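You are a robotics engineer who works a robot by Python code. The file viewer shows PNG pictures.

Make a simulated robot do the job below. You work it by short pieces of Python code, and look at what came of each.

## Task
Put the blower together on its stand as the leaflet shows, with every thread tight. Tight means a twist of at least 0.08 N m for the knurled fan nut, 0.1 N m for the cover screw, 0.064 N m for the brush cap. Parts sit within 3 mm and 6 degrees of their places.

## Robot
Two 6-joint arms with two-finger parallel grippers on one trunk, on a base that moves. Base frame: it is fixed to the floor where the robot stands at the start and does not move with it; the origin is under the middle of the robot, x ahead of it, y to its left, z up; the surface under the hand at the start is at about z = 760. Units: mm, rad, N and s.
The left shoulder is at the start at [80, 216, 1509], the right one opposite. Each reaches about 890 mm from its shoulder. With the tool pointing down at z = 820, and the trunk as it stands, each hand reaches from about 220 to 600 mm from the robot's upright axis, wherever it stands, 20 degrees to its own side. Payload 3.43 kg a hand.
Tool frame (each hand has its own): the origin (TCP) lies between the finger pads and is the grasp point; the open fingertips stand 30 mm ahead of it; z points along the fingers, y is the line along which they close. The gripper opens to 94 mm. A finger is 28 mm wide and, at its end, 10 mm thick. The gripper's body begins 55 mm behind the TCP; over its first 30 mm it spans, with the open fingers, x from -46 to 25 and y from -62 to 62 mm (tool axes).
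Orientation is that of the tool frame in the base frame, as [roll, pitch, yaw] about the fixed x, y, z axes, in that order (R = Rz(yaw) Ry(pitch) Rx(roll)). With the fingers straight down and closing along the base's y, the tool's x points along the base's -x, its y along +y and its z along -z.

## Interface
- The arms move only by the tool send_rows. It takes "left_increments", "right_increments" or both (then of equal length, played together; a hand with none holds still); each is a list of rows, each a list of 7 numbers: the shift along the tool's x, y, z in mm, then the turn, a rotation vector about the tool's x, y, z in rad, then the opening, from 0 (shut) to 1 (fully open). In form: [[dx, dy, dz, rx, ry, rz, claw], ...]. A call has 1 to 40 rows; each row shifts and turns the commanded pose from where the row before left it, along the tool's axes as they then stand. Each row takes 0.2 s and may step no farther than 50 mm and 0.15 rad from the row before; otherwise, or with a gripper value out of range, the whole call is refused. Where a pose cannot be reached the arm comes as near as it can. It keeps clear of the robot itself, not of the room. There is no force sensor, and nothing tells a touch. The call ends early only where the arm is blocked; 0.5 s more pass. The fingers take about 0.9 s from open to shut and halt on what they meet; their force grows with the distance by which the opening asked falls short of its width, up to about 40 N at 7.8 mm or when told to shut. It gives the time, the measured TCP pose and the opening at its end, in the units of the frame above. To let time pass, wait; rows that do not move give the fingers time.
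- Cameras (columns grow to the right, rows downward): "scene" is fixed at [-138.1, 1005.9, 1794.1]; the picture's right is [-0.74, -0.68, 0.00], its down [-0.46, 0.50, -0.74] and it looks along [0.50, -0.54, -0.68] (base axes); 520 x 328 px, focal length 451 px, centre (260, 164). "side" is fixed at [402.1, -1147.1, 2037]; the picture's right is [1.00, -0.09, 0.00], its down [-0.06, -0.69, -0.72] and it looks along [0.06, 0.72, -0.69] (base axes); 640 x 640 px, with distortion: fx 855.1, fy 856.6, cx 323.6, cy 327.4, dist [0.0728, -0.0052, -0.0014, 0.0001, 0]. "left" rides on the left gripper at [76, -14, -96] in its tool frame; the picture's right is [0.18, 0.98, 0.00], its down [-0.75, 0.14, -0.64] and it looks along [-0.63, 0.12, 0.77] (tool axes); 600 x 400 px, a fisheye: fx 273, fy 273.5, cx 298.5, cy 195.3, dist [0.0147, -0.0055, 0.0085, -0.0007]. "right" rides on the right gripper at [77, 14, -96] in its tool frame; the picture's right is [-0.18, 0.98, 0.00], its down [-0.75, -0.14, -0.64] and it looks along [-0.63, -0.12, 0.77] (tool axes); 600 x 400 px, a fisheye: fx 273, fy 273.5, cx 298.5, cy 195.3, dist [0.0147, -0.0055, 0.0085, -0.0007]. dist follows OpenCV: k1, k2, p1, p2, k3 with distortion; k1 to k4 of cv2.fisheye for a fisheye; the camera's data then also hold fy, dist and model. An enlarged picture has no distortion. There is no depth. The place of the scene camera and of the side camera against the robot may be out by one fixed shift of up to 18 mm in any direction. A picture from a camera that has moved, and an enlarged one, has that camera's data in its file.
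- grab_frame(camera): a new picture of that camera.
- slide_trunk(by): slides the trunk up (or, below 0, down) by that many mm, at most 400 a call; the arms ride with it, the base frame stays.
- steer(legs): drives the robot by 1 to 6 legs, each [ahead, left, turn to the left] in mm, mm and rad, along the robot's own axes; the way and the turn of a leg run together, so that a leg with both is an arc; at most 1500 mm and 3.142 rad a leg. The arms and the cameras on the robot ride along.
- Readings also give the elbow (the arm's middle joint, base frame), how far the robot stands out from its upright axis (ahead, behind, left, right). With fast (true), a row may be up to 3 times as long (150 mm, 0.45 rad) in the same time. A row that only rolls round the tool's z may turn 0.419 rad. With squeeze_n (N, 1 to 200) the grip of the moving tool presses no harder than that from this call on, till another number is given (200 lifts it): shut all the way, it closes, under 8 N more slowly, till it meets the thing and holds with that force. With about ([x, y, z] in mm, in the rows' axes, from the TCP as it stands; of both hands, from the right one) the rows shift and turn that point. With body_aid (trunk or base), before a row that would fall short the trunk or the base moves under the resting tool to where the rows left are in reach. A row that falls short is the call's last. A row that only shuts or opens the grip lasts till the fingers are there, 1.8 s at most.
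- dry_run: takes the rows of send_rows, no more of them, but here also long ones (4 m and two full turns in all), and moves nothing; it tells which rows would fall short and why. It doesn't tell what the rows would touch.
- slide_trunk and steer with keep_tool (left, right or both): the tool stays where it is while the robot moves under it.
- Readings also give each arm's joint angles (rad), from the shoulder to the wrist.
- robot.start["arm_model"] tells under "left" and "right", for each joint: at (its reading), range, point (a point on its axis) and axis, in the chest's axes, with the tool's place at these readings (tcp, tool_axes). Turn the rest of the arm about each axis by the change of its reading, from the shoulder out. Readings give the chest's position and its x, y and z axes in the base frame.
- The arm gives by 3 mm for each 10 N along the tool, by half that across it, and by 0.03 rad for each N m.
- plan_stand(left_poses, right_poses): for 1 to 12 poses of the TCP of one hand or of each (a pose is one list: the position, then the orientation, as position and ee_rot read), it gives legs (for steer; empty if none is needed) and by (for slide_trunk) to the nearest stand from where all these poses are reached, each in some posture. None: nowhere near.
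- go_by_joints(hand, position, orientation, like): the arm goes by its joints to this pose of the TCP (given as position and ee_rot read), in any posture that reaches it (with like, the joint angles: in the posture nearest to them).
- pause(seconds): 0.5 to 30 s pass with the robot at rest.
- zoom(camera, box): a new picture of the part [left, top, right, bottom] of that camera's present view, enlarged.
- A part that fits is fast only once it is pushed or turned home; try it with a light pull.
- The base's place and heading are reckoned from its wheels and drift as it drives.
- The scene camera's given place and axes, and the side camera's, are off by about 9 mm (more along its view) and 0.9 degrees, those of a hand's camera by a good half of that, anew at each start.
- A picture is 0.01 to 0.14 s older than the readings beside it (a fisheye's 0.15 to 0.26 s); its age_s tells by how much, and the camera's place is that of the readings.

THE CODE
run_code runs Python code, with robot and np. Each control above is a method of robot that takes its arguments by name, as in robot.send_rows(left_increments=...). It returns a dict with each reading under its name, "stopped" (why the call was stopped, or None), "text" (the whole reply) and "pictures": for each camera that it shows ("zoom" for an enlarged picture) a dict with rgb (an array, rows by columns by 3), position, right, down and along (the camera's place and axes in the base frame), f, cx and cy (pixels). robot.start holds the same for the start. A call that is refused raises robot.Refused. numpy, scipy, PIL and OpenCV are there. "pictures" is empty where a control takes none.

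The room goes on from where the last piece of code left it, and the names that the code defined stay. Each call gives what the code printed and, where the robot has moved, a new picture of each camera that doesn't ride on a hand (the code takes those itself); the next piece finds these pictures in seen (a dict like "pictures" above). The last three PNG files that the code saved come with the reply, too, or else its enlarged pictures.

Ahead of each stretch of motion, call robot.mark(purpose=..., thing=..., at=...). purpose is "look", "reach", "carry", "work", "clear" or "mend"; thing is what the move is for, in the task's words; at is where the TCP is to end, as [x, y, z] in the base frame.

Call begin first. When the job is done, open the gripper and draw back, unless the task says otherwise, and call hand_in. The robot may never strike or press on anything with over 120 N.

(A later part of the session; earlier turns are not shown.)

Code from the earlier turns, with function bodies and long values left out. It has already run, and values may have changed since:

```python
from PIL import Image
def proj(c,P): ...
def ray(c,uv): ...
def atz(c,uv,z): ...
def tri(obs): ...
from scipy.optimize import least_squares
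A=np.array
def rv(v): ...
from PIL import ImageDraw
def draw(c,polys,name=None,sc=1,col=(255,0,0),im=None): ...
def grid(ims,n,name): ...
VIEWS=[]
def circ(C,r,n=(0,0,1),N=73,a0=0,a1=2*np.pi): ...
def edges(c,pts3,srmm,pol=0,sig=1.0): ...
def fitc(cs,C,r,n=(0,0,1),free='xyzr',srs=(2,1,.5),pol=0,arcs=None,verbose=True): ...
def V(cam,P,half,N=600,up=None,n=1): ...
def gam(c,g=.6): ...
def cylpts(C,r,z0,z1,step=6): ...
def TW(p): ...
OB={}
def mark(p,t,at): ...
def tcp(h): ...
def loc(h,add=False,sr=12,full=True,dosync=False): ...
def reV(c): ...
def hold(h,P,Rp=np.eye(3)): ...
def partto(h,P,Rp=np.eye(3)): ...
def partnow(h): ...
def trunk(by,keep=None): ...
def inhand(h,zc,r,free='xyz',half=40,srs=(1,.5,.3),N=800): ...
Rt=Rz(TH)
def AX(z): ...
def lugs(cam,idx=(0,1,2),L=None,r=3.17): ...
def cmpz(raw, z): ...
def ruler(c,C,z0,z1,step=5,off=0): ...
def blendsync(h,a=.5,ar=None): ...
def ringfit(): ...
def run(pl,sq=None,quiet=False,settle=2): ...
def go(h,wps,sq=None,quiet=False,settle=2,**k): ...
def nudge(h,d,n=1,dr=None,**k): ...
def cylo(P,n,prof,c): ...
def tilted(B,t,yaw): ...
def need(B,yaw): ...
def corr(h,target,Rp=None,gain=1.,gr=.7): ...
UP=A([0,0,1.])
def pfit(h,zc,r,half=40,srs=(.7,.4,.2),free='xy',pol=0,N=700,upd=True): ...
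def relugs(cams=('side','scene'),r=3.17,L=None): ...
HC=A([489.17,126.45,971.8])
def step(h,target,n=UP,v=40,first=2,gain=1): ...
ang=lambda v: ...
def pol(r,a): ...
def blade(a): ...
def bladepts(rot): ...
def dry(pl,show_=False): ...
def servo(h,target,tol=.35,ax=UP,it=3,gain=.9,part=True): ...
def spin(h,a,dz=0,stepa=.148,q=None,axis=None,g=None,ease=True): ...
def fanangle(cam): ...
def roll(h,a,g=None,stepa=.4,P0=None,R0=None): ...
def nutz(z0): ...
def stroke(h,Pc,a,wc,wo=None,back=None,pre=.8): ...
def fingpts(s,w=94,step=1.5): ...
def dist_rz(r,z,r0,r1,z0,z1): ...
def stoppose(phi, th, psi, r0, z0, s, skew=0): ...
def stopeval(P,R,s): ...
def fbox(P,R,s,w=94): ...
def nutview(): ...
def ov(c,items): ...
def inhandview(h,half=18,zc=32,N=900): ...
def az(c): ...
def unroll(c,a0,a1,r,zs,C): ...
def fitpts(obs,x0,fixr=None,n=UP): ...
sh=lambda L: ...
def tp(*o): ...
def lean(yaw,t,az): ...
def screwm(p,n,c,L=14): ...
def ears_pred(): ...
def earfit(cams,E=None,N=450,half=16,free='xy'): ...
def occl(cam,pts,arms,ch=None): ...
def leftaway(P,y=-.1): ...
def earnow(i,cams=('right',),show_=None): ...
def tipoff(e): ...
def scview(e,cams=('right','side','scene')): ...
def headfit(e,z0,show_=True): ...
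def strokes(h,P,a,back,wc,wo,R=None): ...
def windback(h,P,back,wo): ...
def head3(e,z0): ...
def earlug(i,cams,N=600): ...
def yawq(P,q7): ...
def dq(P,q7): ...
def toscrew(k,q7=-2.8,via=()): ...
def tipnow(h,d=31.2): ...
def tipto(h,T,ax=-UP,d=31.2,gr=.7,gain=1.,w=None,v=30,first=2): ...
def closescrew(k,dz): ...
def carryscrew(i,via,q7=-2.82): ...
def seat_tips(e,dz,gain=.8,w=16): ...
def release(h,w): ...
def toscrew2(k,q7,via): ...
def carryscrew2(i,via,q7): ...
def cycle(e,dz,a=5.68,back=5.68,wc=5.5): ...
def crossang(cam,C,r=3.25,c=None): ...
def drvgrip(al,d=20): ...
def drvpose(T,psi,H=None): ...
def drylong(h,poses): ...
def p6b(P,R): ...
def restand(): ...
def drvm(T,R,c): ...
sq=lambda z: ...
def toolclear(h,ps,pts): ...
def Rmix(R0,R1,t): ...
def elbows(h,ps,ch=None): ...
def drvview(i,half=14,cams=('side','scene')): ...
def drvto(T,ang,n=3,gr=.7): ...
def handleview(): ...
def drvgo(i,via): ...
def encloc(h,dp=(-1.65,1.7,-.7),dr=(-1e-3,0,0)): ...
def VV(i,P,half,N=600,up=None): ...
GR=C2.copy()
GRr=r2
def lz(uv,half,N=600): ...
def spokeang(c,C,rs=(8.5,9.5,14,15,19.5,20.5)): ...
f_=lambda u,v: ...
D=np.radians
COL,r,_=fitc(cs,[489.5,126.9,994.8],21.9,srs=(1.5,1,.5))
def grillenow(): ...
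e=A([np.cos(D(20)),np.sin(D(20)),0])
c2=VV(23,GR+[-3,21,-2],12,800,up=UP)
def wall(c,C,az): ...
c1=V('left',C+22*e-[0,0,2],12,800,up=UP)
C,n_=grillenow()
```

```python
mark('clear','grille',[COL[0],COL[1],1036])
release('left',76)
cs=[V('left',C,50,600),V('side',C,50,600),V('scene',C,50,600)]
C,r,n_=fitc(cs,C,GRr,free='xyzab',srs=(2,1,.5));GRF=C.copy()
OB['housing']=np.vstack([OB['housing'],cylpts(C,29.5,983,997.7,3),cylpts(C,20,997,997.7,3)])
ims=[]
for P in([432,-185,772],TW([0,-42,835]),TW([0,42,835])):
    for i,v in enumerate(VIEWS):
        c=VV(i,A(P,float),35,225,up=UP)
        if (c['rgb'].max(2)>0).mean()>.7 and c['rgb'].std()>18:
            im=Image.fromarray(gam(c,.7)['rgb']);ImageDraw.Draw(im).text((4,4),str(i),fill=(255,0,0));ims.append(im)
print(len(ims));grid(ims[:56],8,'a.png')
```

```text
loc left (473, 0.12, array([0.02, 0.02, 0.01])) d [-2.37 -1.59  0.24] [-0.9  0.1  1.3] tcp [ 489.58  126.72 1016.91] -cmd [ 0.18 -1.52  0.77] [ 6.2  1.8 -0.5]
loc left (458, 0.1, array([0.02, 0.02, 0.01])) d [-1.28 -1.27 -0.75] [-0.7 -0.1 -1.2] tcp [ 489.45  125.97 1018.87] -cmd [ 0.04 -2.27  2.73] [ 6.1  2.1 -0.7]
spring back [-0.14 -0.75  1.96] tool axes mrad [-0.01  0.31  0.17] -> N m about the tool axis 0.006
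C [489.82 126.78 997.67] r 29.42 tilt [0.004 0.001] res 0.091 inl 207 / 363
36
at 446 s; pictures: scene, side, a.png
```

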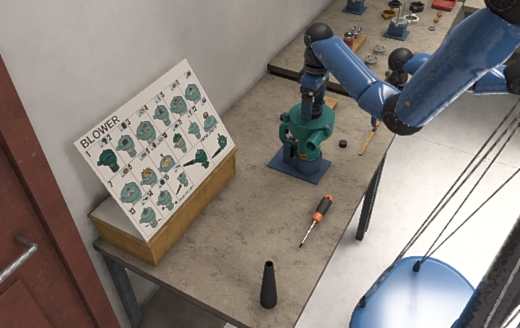

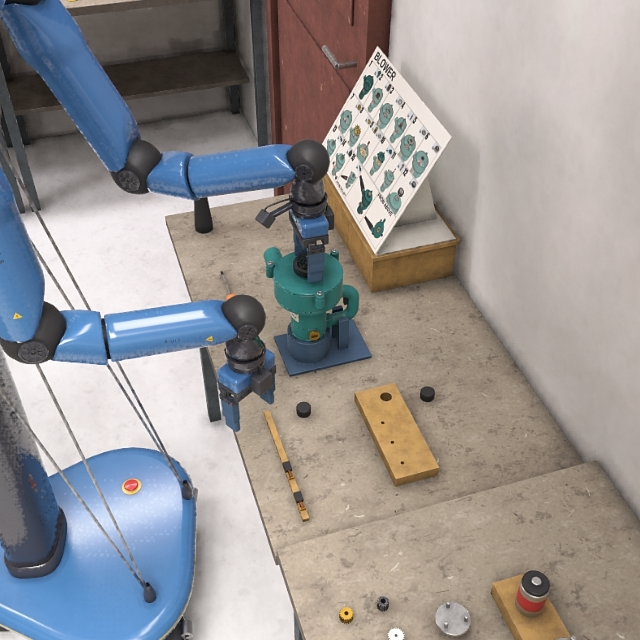

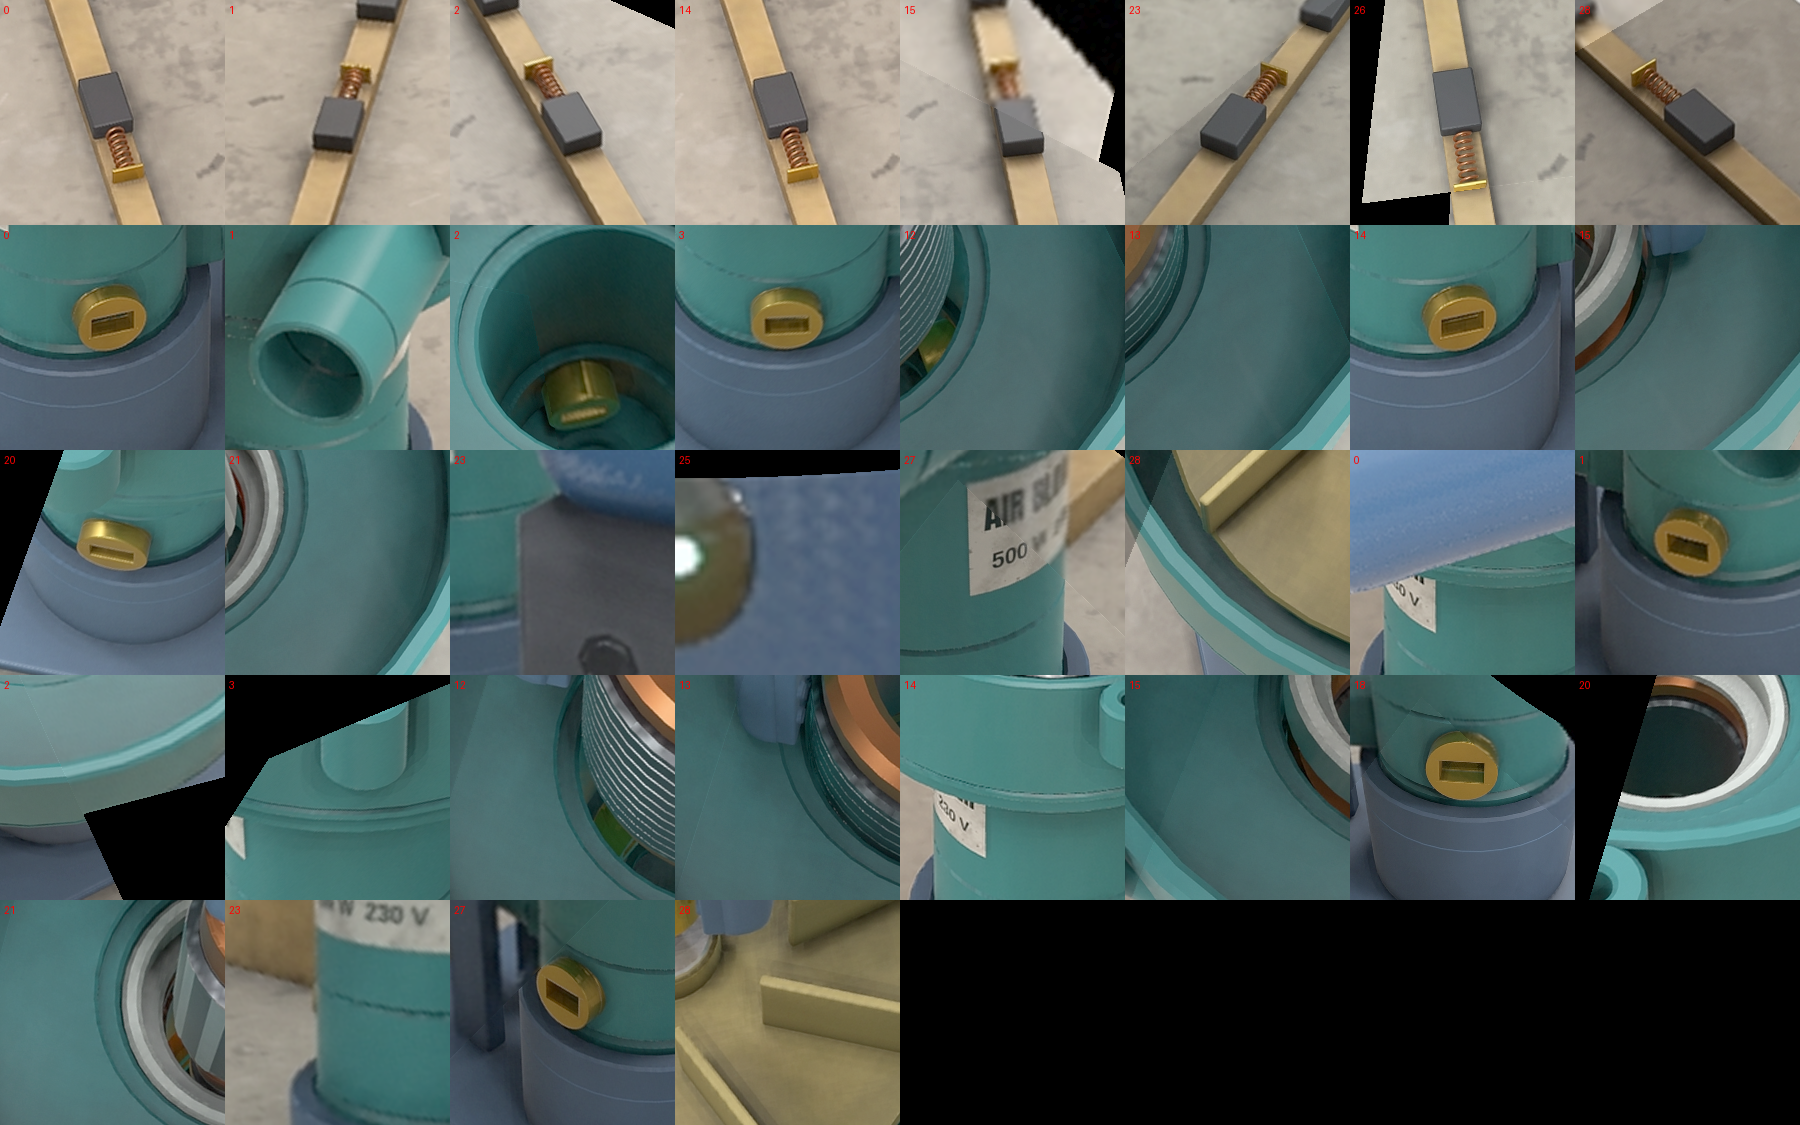

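```python
EY=Rt[:,1].copy();EX=Rt[:,0].copy()
HO={};ims=[]
for s,ii in((-1,(14,3,20)),(1,(1,18,27))):
    P=TW([0,s*42,835]);cs=[VV(i,P,22,600,up=UP) for i in ii]
    ims+=cs;HO[s]=cs
grid([gam(c,.7) for c in ims],3,'a.png')
```

```text
at 446 s; pictures: a.png
```

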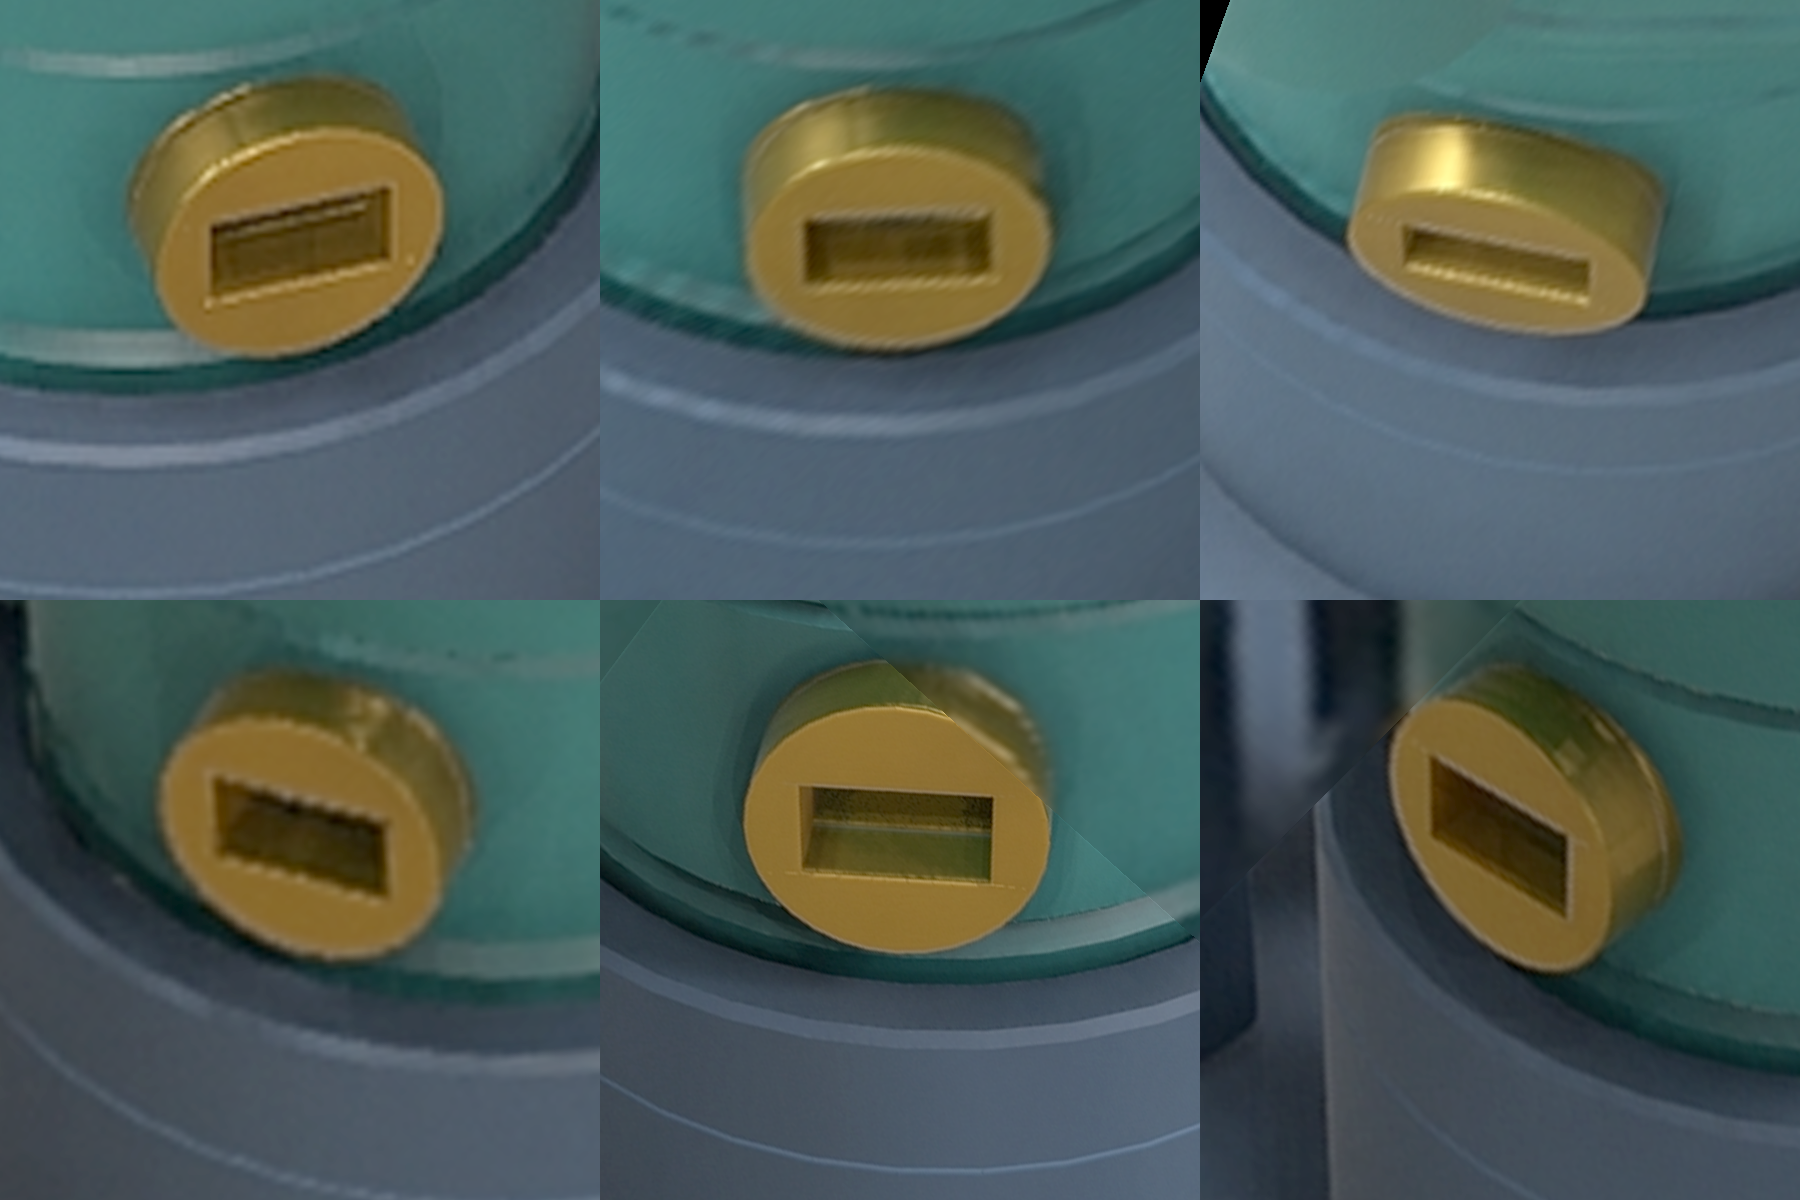

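```python
def WT(P): return (A(P,float)-HC*[1,1,0])@Rt
pts={-1:[[(209,226),(392,185),(392,260),(210,303)],[(204,216),(393,211),(391,280),(206,286)],[(203,225),(391,260),(390,302),(203,267)]],
      1:[[(215,176),(387,221),(385,299),(216,251)],[(198,185),(394,196),(391,284),(203,272)],[(230,155),(368,237),(367,319),(231,236)]]}
for s in(-1,1):
    Q=[]
    for k in range(4):
        P,e=tri([(c,p[k]) for c,p in zip(HO[s],pts[s])]);Q.append(P);print(s,WT(P).round(2),np.round(e,2))
    C,r,n_=fitc(HO[s],np.mean(Q,0),11,EY*s,srs=(1.5,1,.5));print(WT(C).round(2),WT(np.mean(Q,0)).round(2))
BV=[VV(i,A([434,-193,772.]),26,600,up=UP) for i in(14,1,2,23,26,28)]
grid([gam(c,.7) for c in BV],3,'a.png')
```

```text
-1 [ -6.97 -41.94 844.63] [0.15 0.15 0.11]
-1 [  6.81 -42.12 844.78] [0.23 0.13 0.24]
-1 [  6.83 -41.94 836.94] [0.29 0.22 0.27]
-1 [ -6.99 -41.83 836.77] [0.24 0.17 0.32]
C [498.94  85.61 840.7 ] r 11.08 tilt  res 0.086 inl 270 / 363
[ -0.11 -42.   840.7 ] [ -0.08 -41.96 840.78]
1 [  7.07  41.68 844.53] [0.27 0.2  0.11]
1 [ -6.73  41.99 844.81] [0.16 0.06 0.12]
1 [ -6.66  41.94 837.03] [0.16 0.11 0.05]
1 [  6.98  41.77 837.02] [0.31 0.19 0.14]
C [479.55 167.23 840.8 ] r 11.02 tilt  res 0.061 inl 295 / 363
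[  0.25  41.9  840.8 ] [  0.16  41.84 840.85]
at 446 s; pictures: a.png
```

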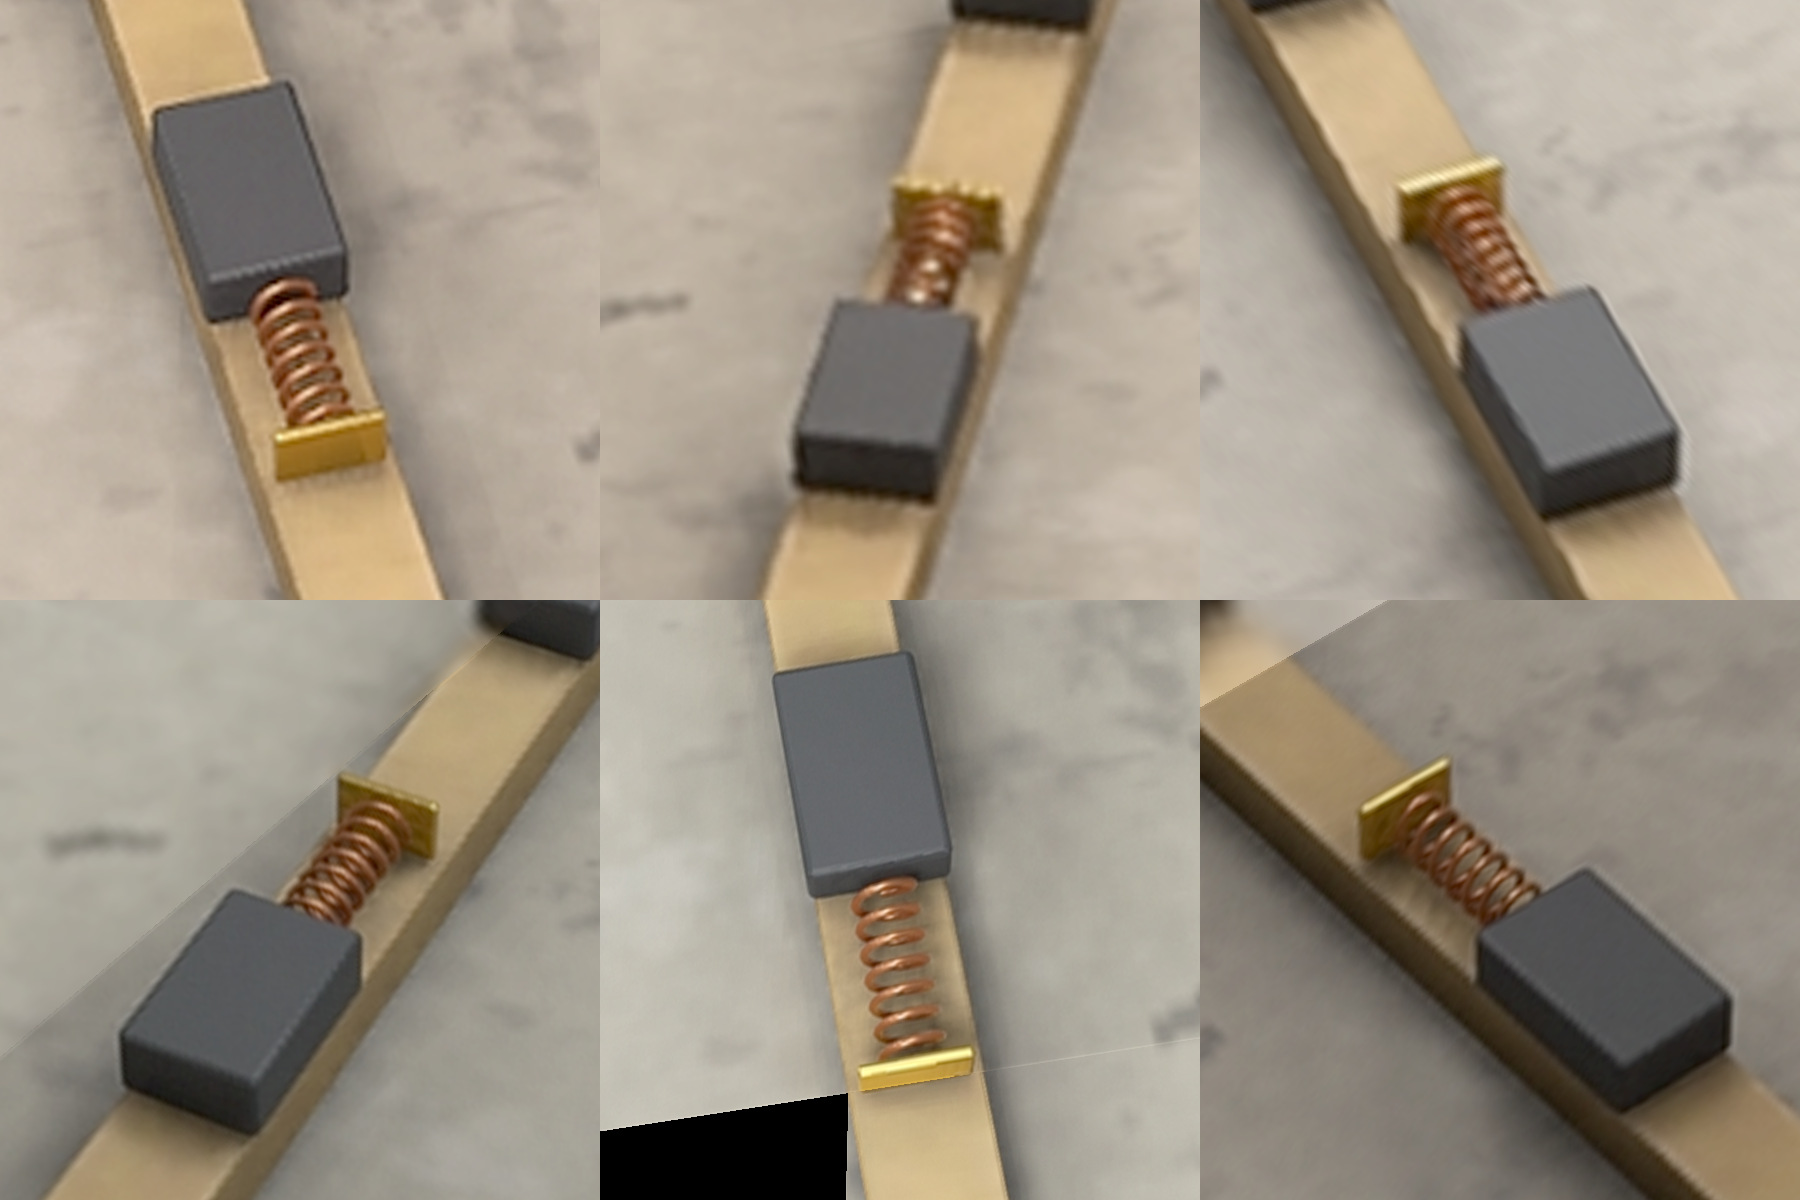

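```python
o=lambda k,u,v:(BV[k],(u-600*(k%3),v-600*(k//3)))
names={'front-left(-x) top':[o(0,153,111),o(1,940,452),o(2,1679,432),o(3,256,1081),o(4,773,674),o(5,1731,997)],
'front +x top':[o(0,291,81),o(1,796,438),o(2,1545,474),o(3,121,1037),o(4,913,651),o(5,1623,1070)],
'rear -x top':[o(0,208,281),o(1,978,316),o(2,1594,285),o(3,362,934),o(4,808,873),o(5,1588,867)],
'rear +x top':[o(0,346,249),o(1,836,298),o(2,1461,322),o(3,231,888),o(4,951,848),o(5,1478,934)],
'plate -x top':[o(0,276,433),o(2,1499,158),o(3,438,805),o(4,859,1070),o(5,1448,759)],
'plate +x top':[o(0,384,411),o(2,1398,184),o(3,338,774),o(4,972,1050),o(5,1359,810)],
'front +x bottom':[o(1,797,484),o(2,1544,521),o(3,124,1087),o(5,1623,1112)]}
for k,v in names.items():
    P,e=tri(v);print(k,WT(P).round(2),np.round(e,2))
```

```text
front-left(-x) top [-136.3  -275.34  773.51] [0.16 0.54 0.05 0.37 0.23 0.16]
front +x top [-123.85 -275.06  773.26] [0.25 0.42 0.07 0.19 0.36 0.07]
rear -x top [-136.27 -294.49  773.64] [0.19 0.09 0.13 0.12 0.22 0.05]
rear +x top [-123.81 -294.35  773.79] [0.15 0.02 0.15 0.05 0.15 0.06]
plate -x top [-134.84 -312.25  773.84] [0.05 0.18 0.18 0.12 0.11]
plate +x top [-125.15 -312.26  773.79] [0.07 0.31 0.17 0.2  0.23]
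front +x bottom [-124.06 -275.14  767.64] [0.31 0.2  0.2  0.07]
at 446 s; pictures: none, as the robot has not moved
```

```python
def boxl(lo,hi):
    x0,y0,z0=lo;x1,y1,z1=hi
    return [A([[x0,y0,z],[x1,y0,z],[x1,y1,z],[x0,y1,z],[x0,y0,z]],float) for z in(z0,z1)]+[A([[x,y,z0],[x,y,z1]],float) for x in(x0,x1) for y in(y0,y1)]
loc('right')
ims=[]
for h,cam in(('right','side'),('left','side'),('left','scene'),('right','scene')):
    P,R=tcp(h);s=-1 if h=='left' else 1
    c=V(cam,P+R@[10,0,-95],135,850,up=UP)
    L=boxl([-46,-62,-85],[25,62,-55])+boxl([66,s*14-20,-122],[102,s*14+20,-84])
    ims.append(draw(gam(c,.7),[l@R.T+P for l in L]));globals()['hv_'+h+cam]=c
grid(ims,2,'a.png')
```

```text
loc right (175, 0.21, array([0.03, 0.05, 0.05])) d [-1.22 -0.01 -0.75] [-1.3  0.6  1.1] tcp [ 367.43 -124.66  890.91] -cmd [ 0.84 -0.06 -0.58] [-0.  1. -0.]
at 446 s; pictures: a.png
```

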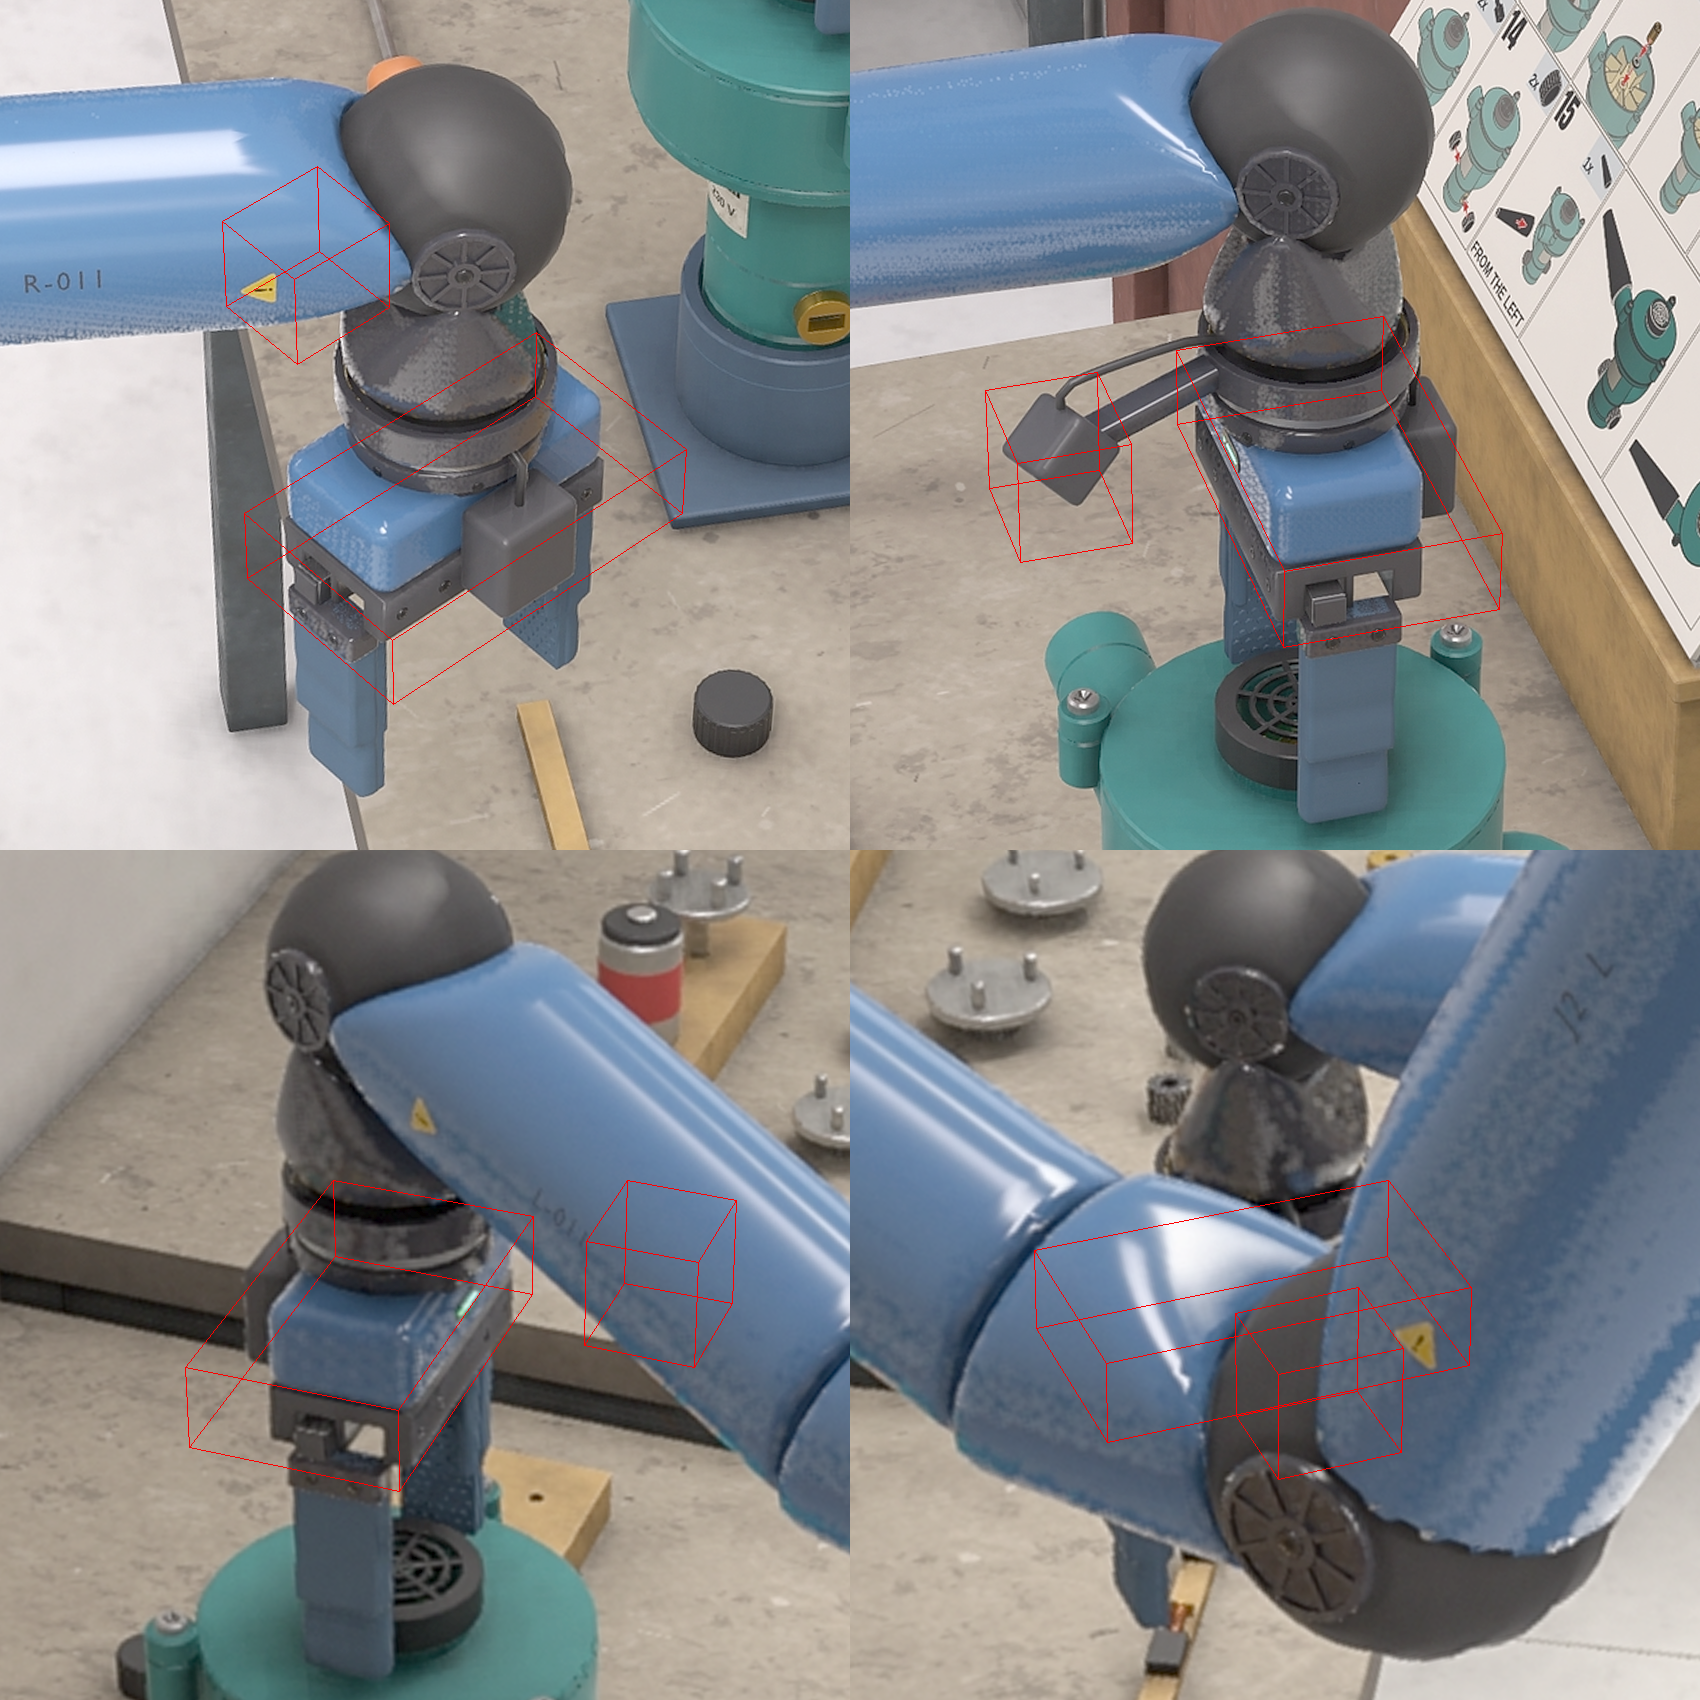

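```python
cA=V('side',TW([-60,-400,775]),170,900,up=UP,n=2);cB=V('scene',TW([-60,-400,775]),170,900,up=UP,n=2)
cB2=VV(1,TW([-60,-400,775]),170,900,up=UP)
cR=V('right',TW([-100,-380,775]),110,900,up=UP)
grid([gam(cA,.8),gam(cB2,.8),gam(cR,.8),gam(VV(2,TW([-60,-400,775]),170,900,up=UP),.8)],2,'a.png')
```

```text
at 446 s; pictures: a.png
```

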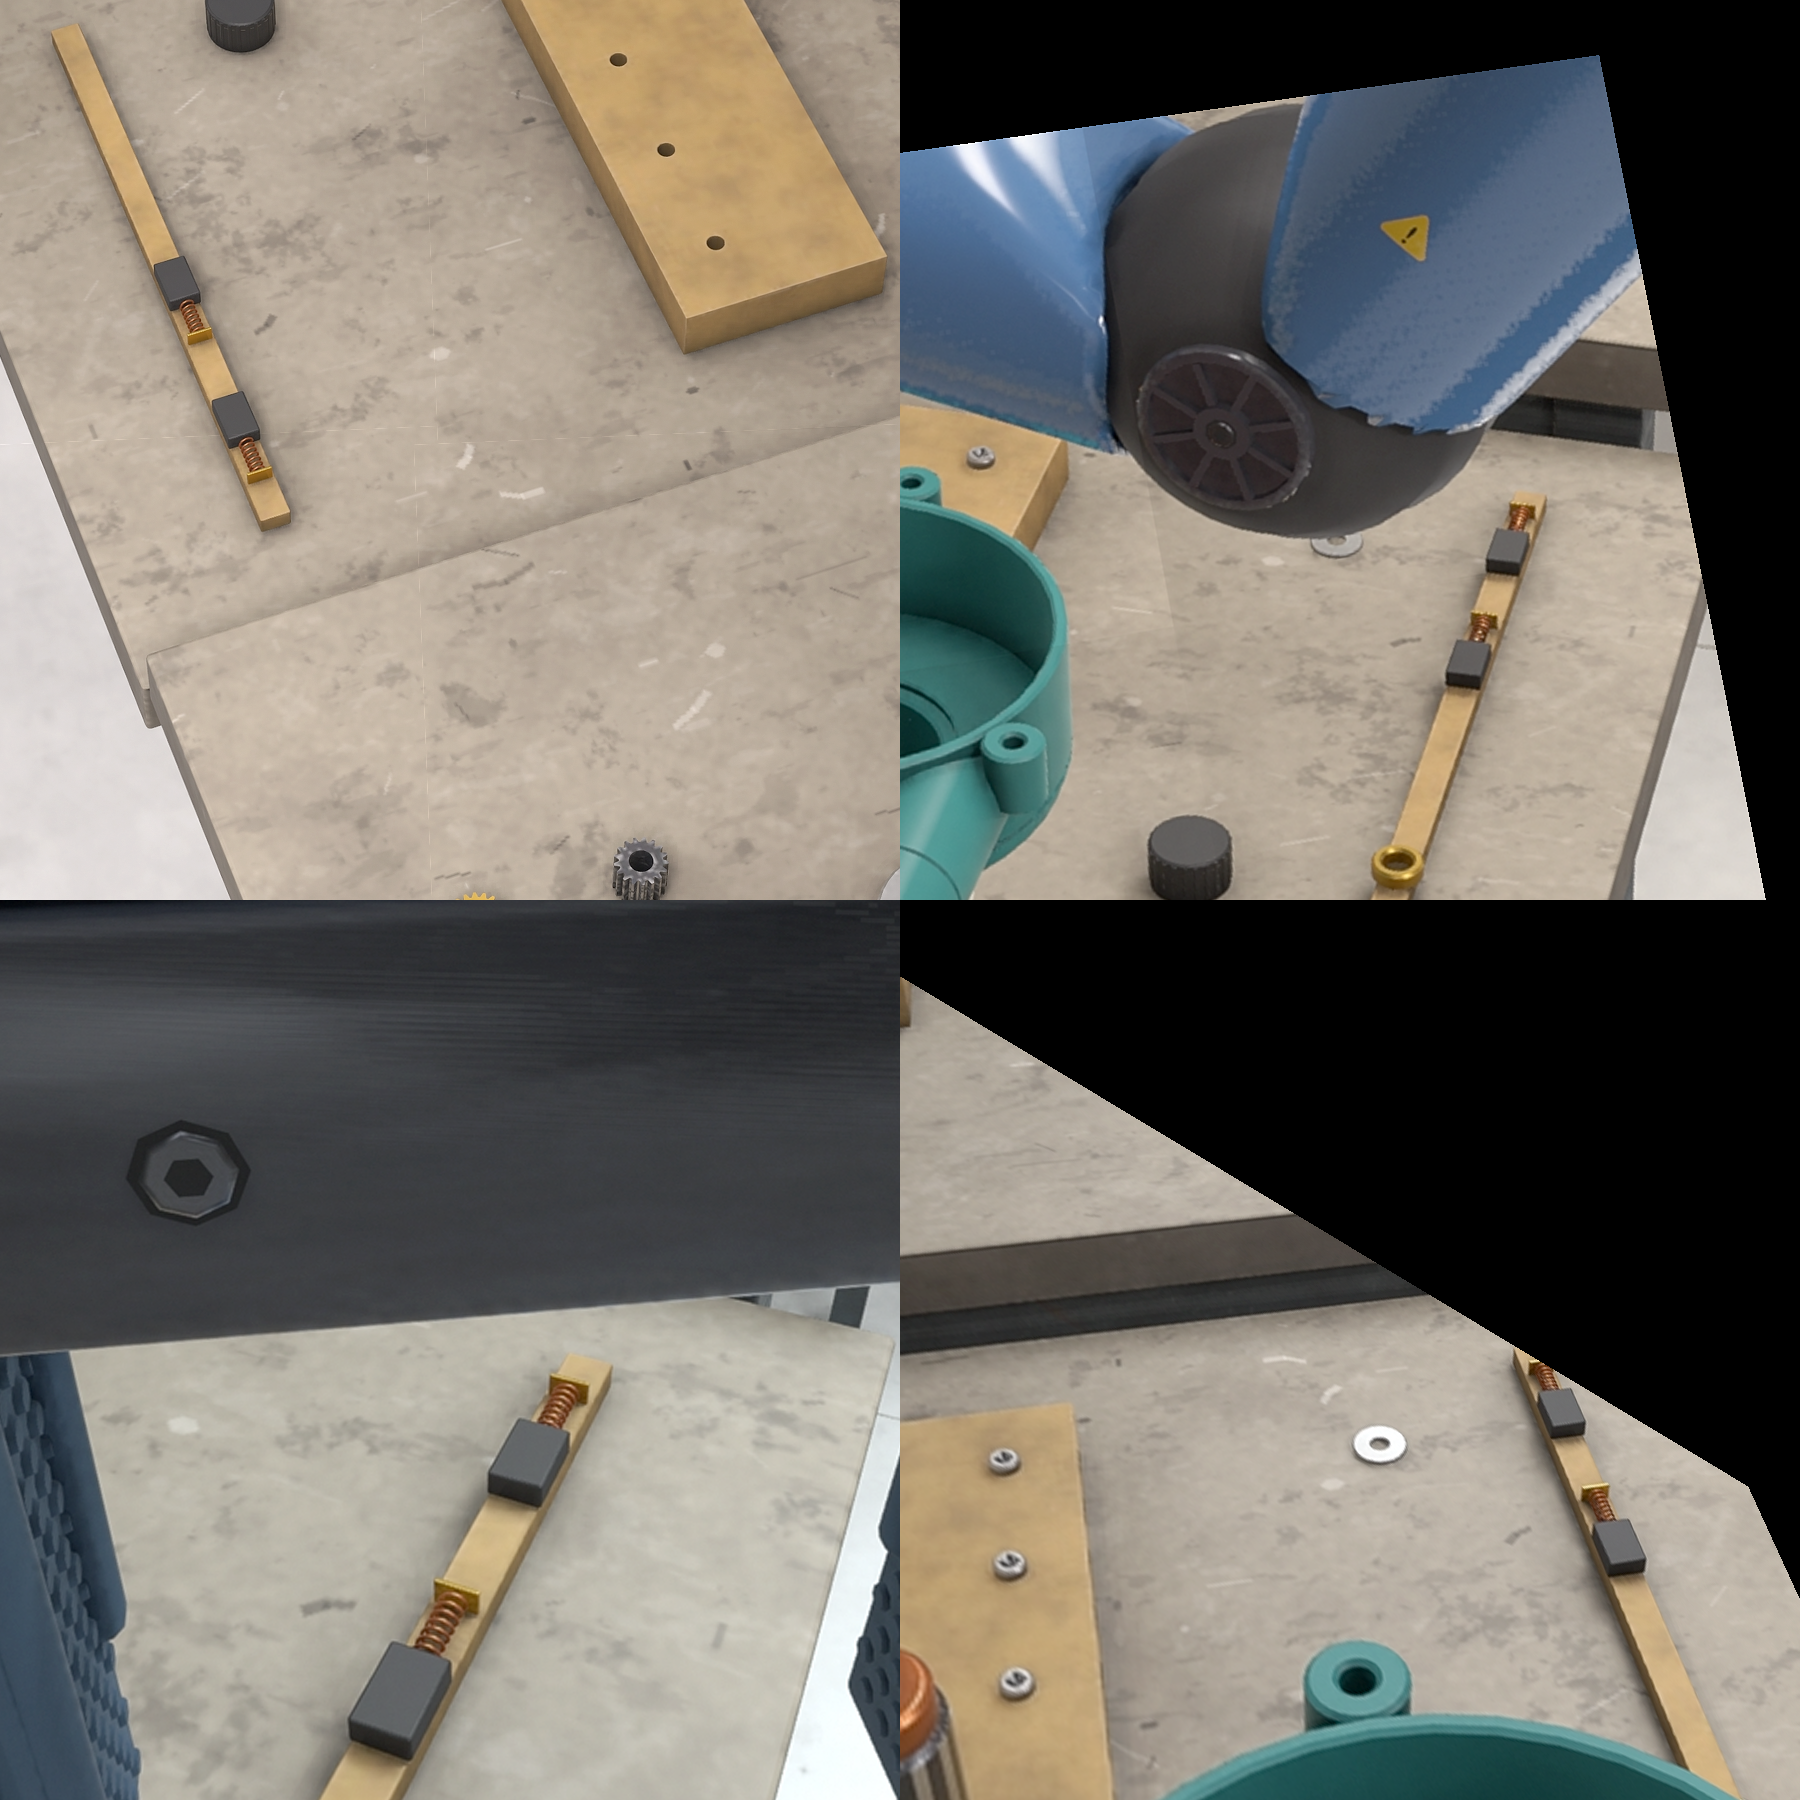

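```python
c2=VV(2,TW([-60,-400,775]),170,900,up=UP)
n2=np.cross(ray(c2,(0,355)),ray(c2,(393,314)))
for uv in((148,656),(520,538),(899,417)):
    d=ray(cA,uv);t=(c2['position']-cA['position'])@n2/(d@n2);print('edge',WT(cA['position']+t*d).round(1))
print('our corner',WT(atz(cA,(142,692),759)).round(1))
for k,uv in dict(bar0a=(52,32),bar0b=(76,24),bar1a=(262,521),bar1b=(290,513)).items(): print(k,WT(atz(cA,uv,767.2)).round(1))
for k,uv in dict(bl1=(686,319),bl2=(885,255),bl3=(505,0)).items(): print(k,WT(atz(cA,uv,783)).round(1))
# model fits
def fitm(cs,segs,x0,fi,srs=(1.5,.8,.4),verbose=True):
    x=A(x0,float)
    def S(x,c): return [np.linspace(a,b,max(5,int(np.linalg.norm(b-a)*1.5))) [1:-1] for a,b in segs(x,c)]
    for sr in srs:
        E=[];ref=x.copy()
        for c in cs:
            for a,b in segs(x,c,ref):
                m=max(5,int(np.linalg.norm(b-a)*1.5));E.append((m,edges(c,np.linspace(a,b,m)[1:-1],sr)))
        def f(y):
            xx=x.copy();xx[fi]=y;r=[];k=0
            for c in cs:
                for a,b in segs(xx,c,ref):
                    m,(e,nn,w,ok,ppm)=E[k];k+=1;r.append((np.sum((proj(c,np.linspace(a,b,m)[1:-1])-e)*nn,1)/ppm)[ok])
            return np.concatenate(r)
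        s=least_squares(f,x[fi],loss='cauchy',f_scale=sr/4);x[fi]=s.x
    if verbose: print('fit',x.round(3),'res',np.median(abs(s.fun)).round(3),'inl',(abs(s.fun)<.2).sum(),'/',len(s.fun))
    return x
def boxedges(lo,hi,o,sil=False):
    "edges of a box (own frame) visible from o"
    lo=A(lo,float);hi=A(hi,float);B=[lo,hi];out=[]
    for k in range(3):
        i,j=[a for a in range(3) if a!=k]
        for si in(0,1):
            for sj in(0,1):
                vi=(o[i]>hi[i]) if si else (o[i]<lo[i]);vj=(o[j]>hi[j]) if sj else (o[j]<lo[j])
                if (vi!=vj) if sil else (vi or vj): out.append((k,i,j,si,sj))
    return out
def boxseg(lo,hi,ed):
    B=[A(lo,float),A(hi,float)];o=[]
    for k,i,j,si,sj in ed:
        a=np.zeros(3);a[i]=B[si][i];a[j]=B[sj][j];b=a.copy();a[k]=B[0][k];b[k]=B[1][k];o.append((a,b))
    return o
def bR(x): return rv(x[3:6])@Rt   # brush frame: x across, y toward the carbon's front, z up; origin at the front face's centre
def brushsegs(x,c,ref=None):
    ref=x if ref is None else ref;R=bR(x);o=bR(ref).T@(c['position']-ref[:3]);w,t,L,pw,L2=x[6:11];out=[]
    for f_ in(lambda w,t,L,pw,L2:([-w/2,-L,-t/2],[w/2,0,t/2]),lambda w,t,L,pw,L2:([-pw/2,-L2,-t/2],[pw/2,-L2+1.3,t/2])):
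        ed=boxedges(*f_(*ref[6:11]),o,True);out+=[(x[:3]+R@a,x[:3]+R@b) for a,b in boxseg(*f_(w,t,L,pw,L2),ed) if np.linalg.norm(a-b)>3]
    return out
x1=fitm(BV,brushsegs,np.r_[TW([-130.05,-275.1,770.5]),0,0,0,12.5,6.5,19.5,10,38],[0,1,2,5,6,7,8,9,10]);print(WT(x1[:3]).round(2))
BV2=[VV(i,TW([-130,-362,772.]),26,600,up=UP) for i in(14,1,2,23)]+[V('right',TW([-130,-362,772.]),26,600,up=UP)]
x2=x1.copy();x2[:3]=TW([-130,-342,770.5])
ims=[draw(gam(c,.7),[A(s) for s in brushsegs(x1,c)]) for c in BV[3:]]+[draw(gam(c,.7),[A(s) for s in brushsegs(x2,c)]) for c in (BV2[0],BV2[1],BV2[4])]
grid(ims,3,'a.png')
```

```text
edge [-198.7 -460.4  797.1]
edge [ -55.6 -460.7  797.3]
edge [  96.3 -460.9  797.7]
our corner [-200.3 -450.8  759. ]
bar0a [-135.6 -141.7  767.2]
bar0b [-125.1 -141.1  767.2]
bar1a [-135.5 -400.4  767.2]
bar1b [-124.5 -400.7  767.2]
bl1 [  44.7 -380.5  783. ]
bl2 [ 128.9 -379.4  783. ]
bl3 [  38.8 -204.6  783. ]
fit [ 427.503 -171.35   770.518    0.       0.      -0.      12.819    5.948   19.843    9.516   38.114] res 0.063 inl 673 / 771
[-130.01 -274.93  770.52]
at 446 s; pictures: a.png
```

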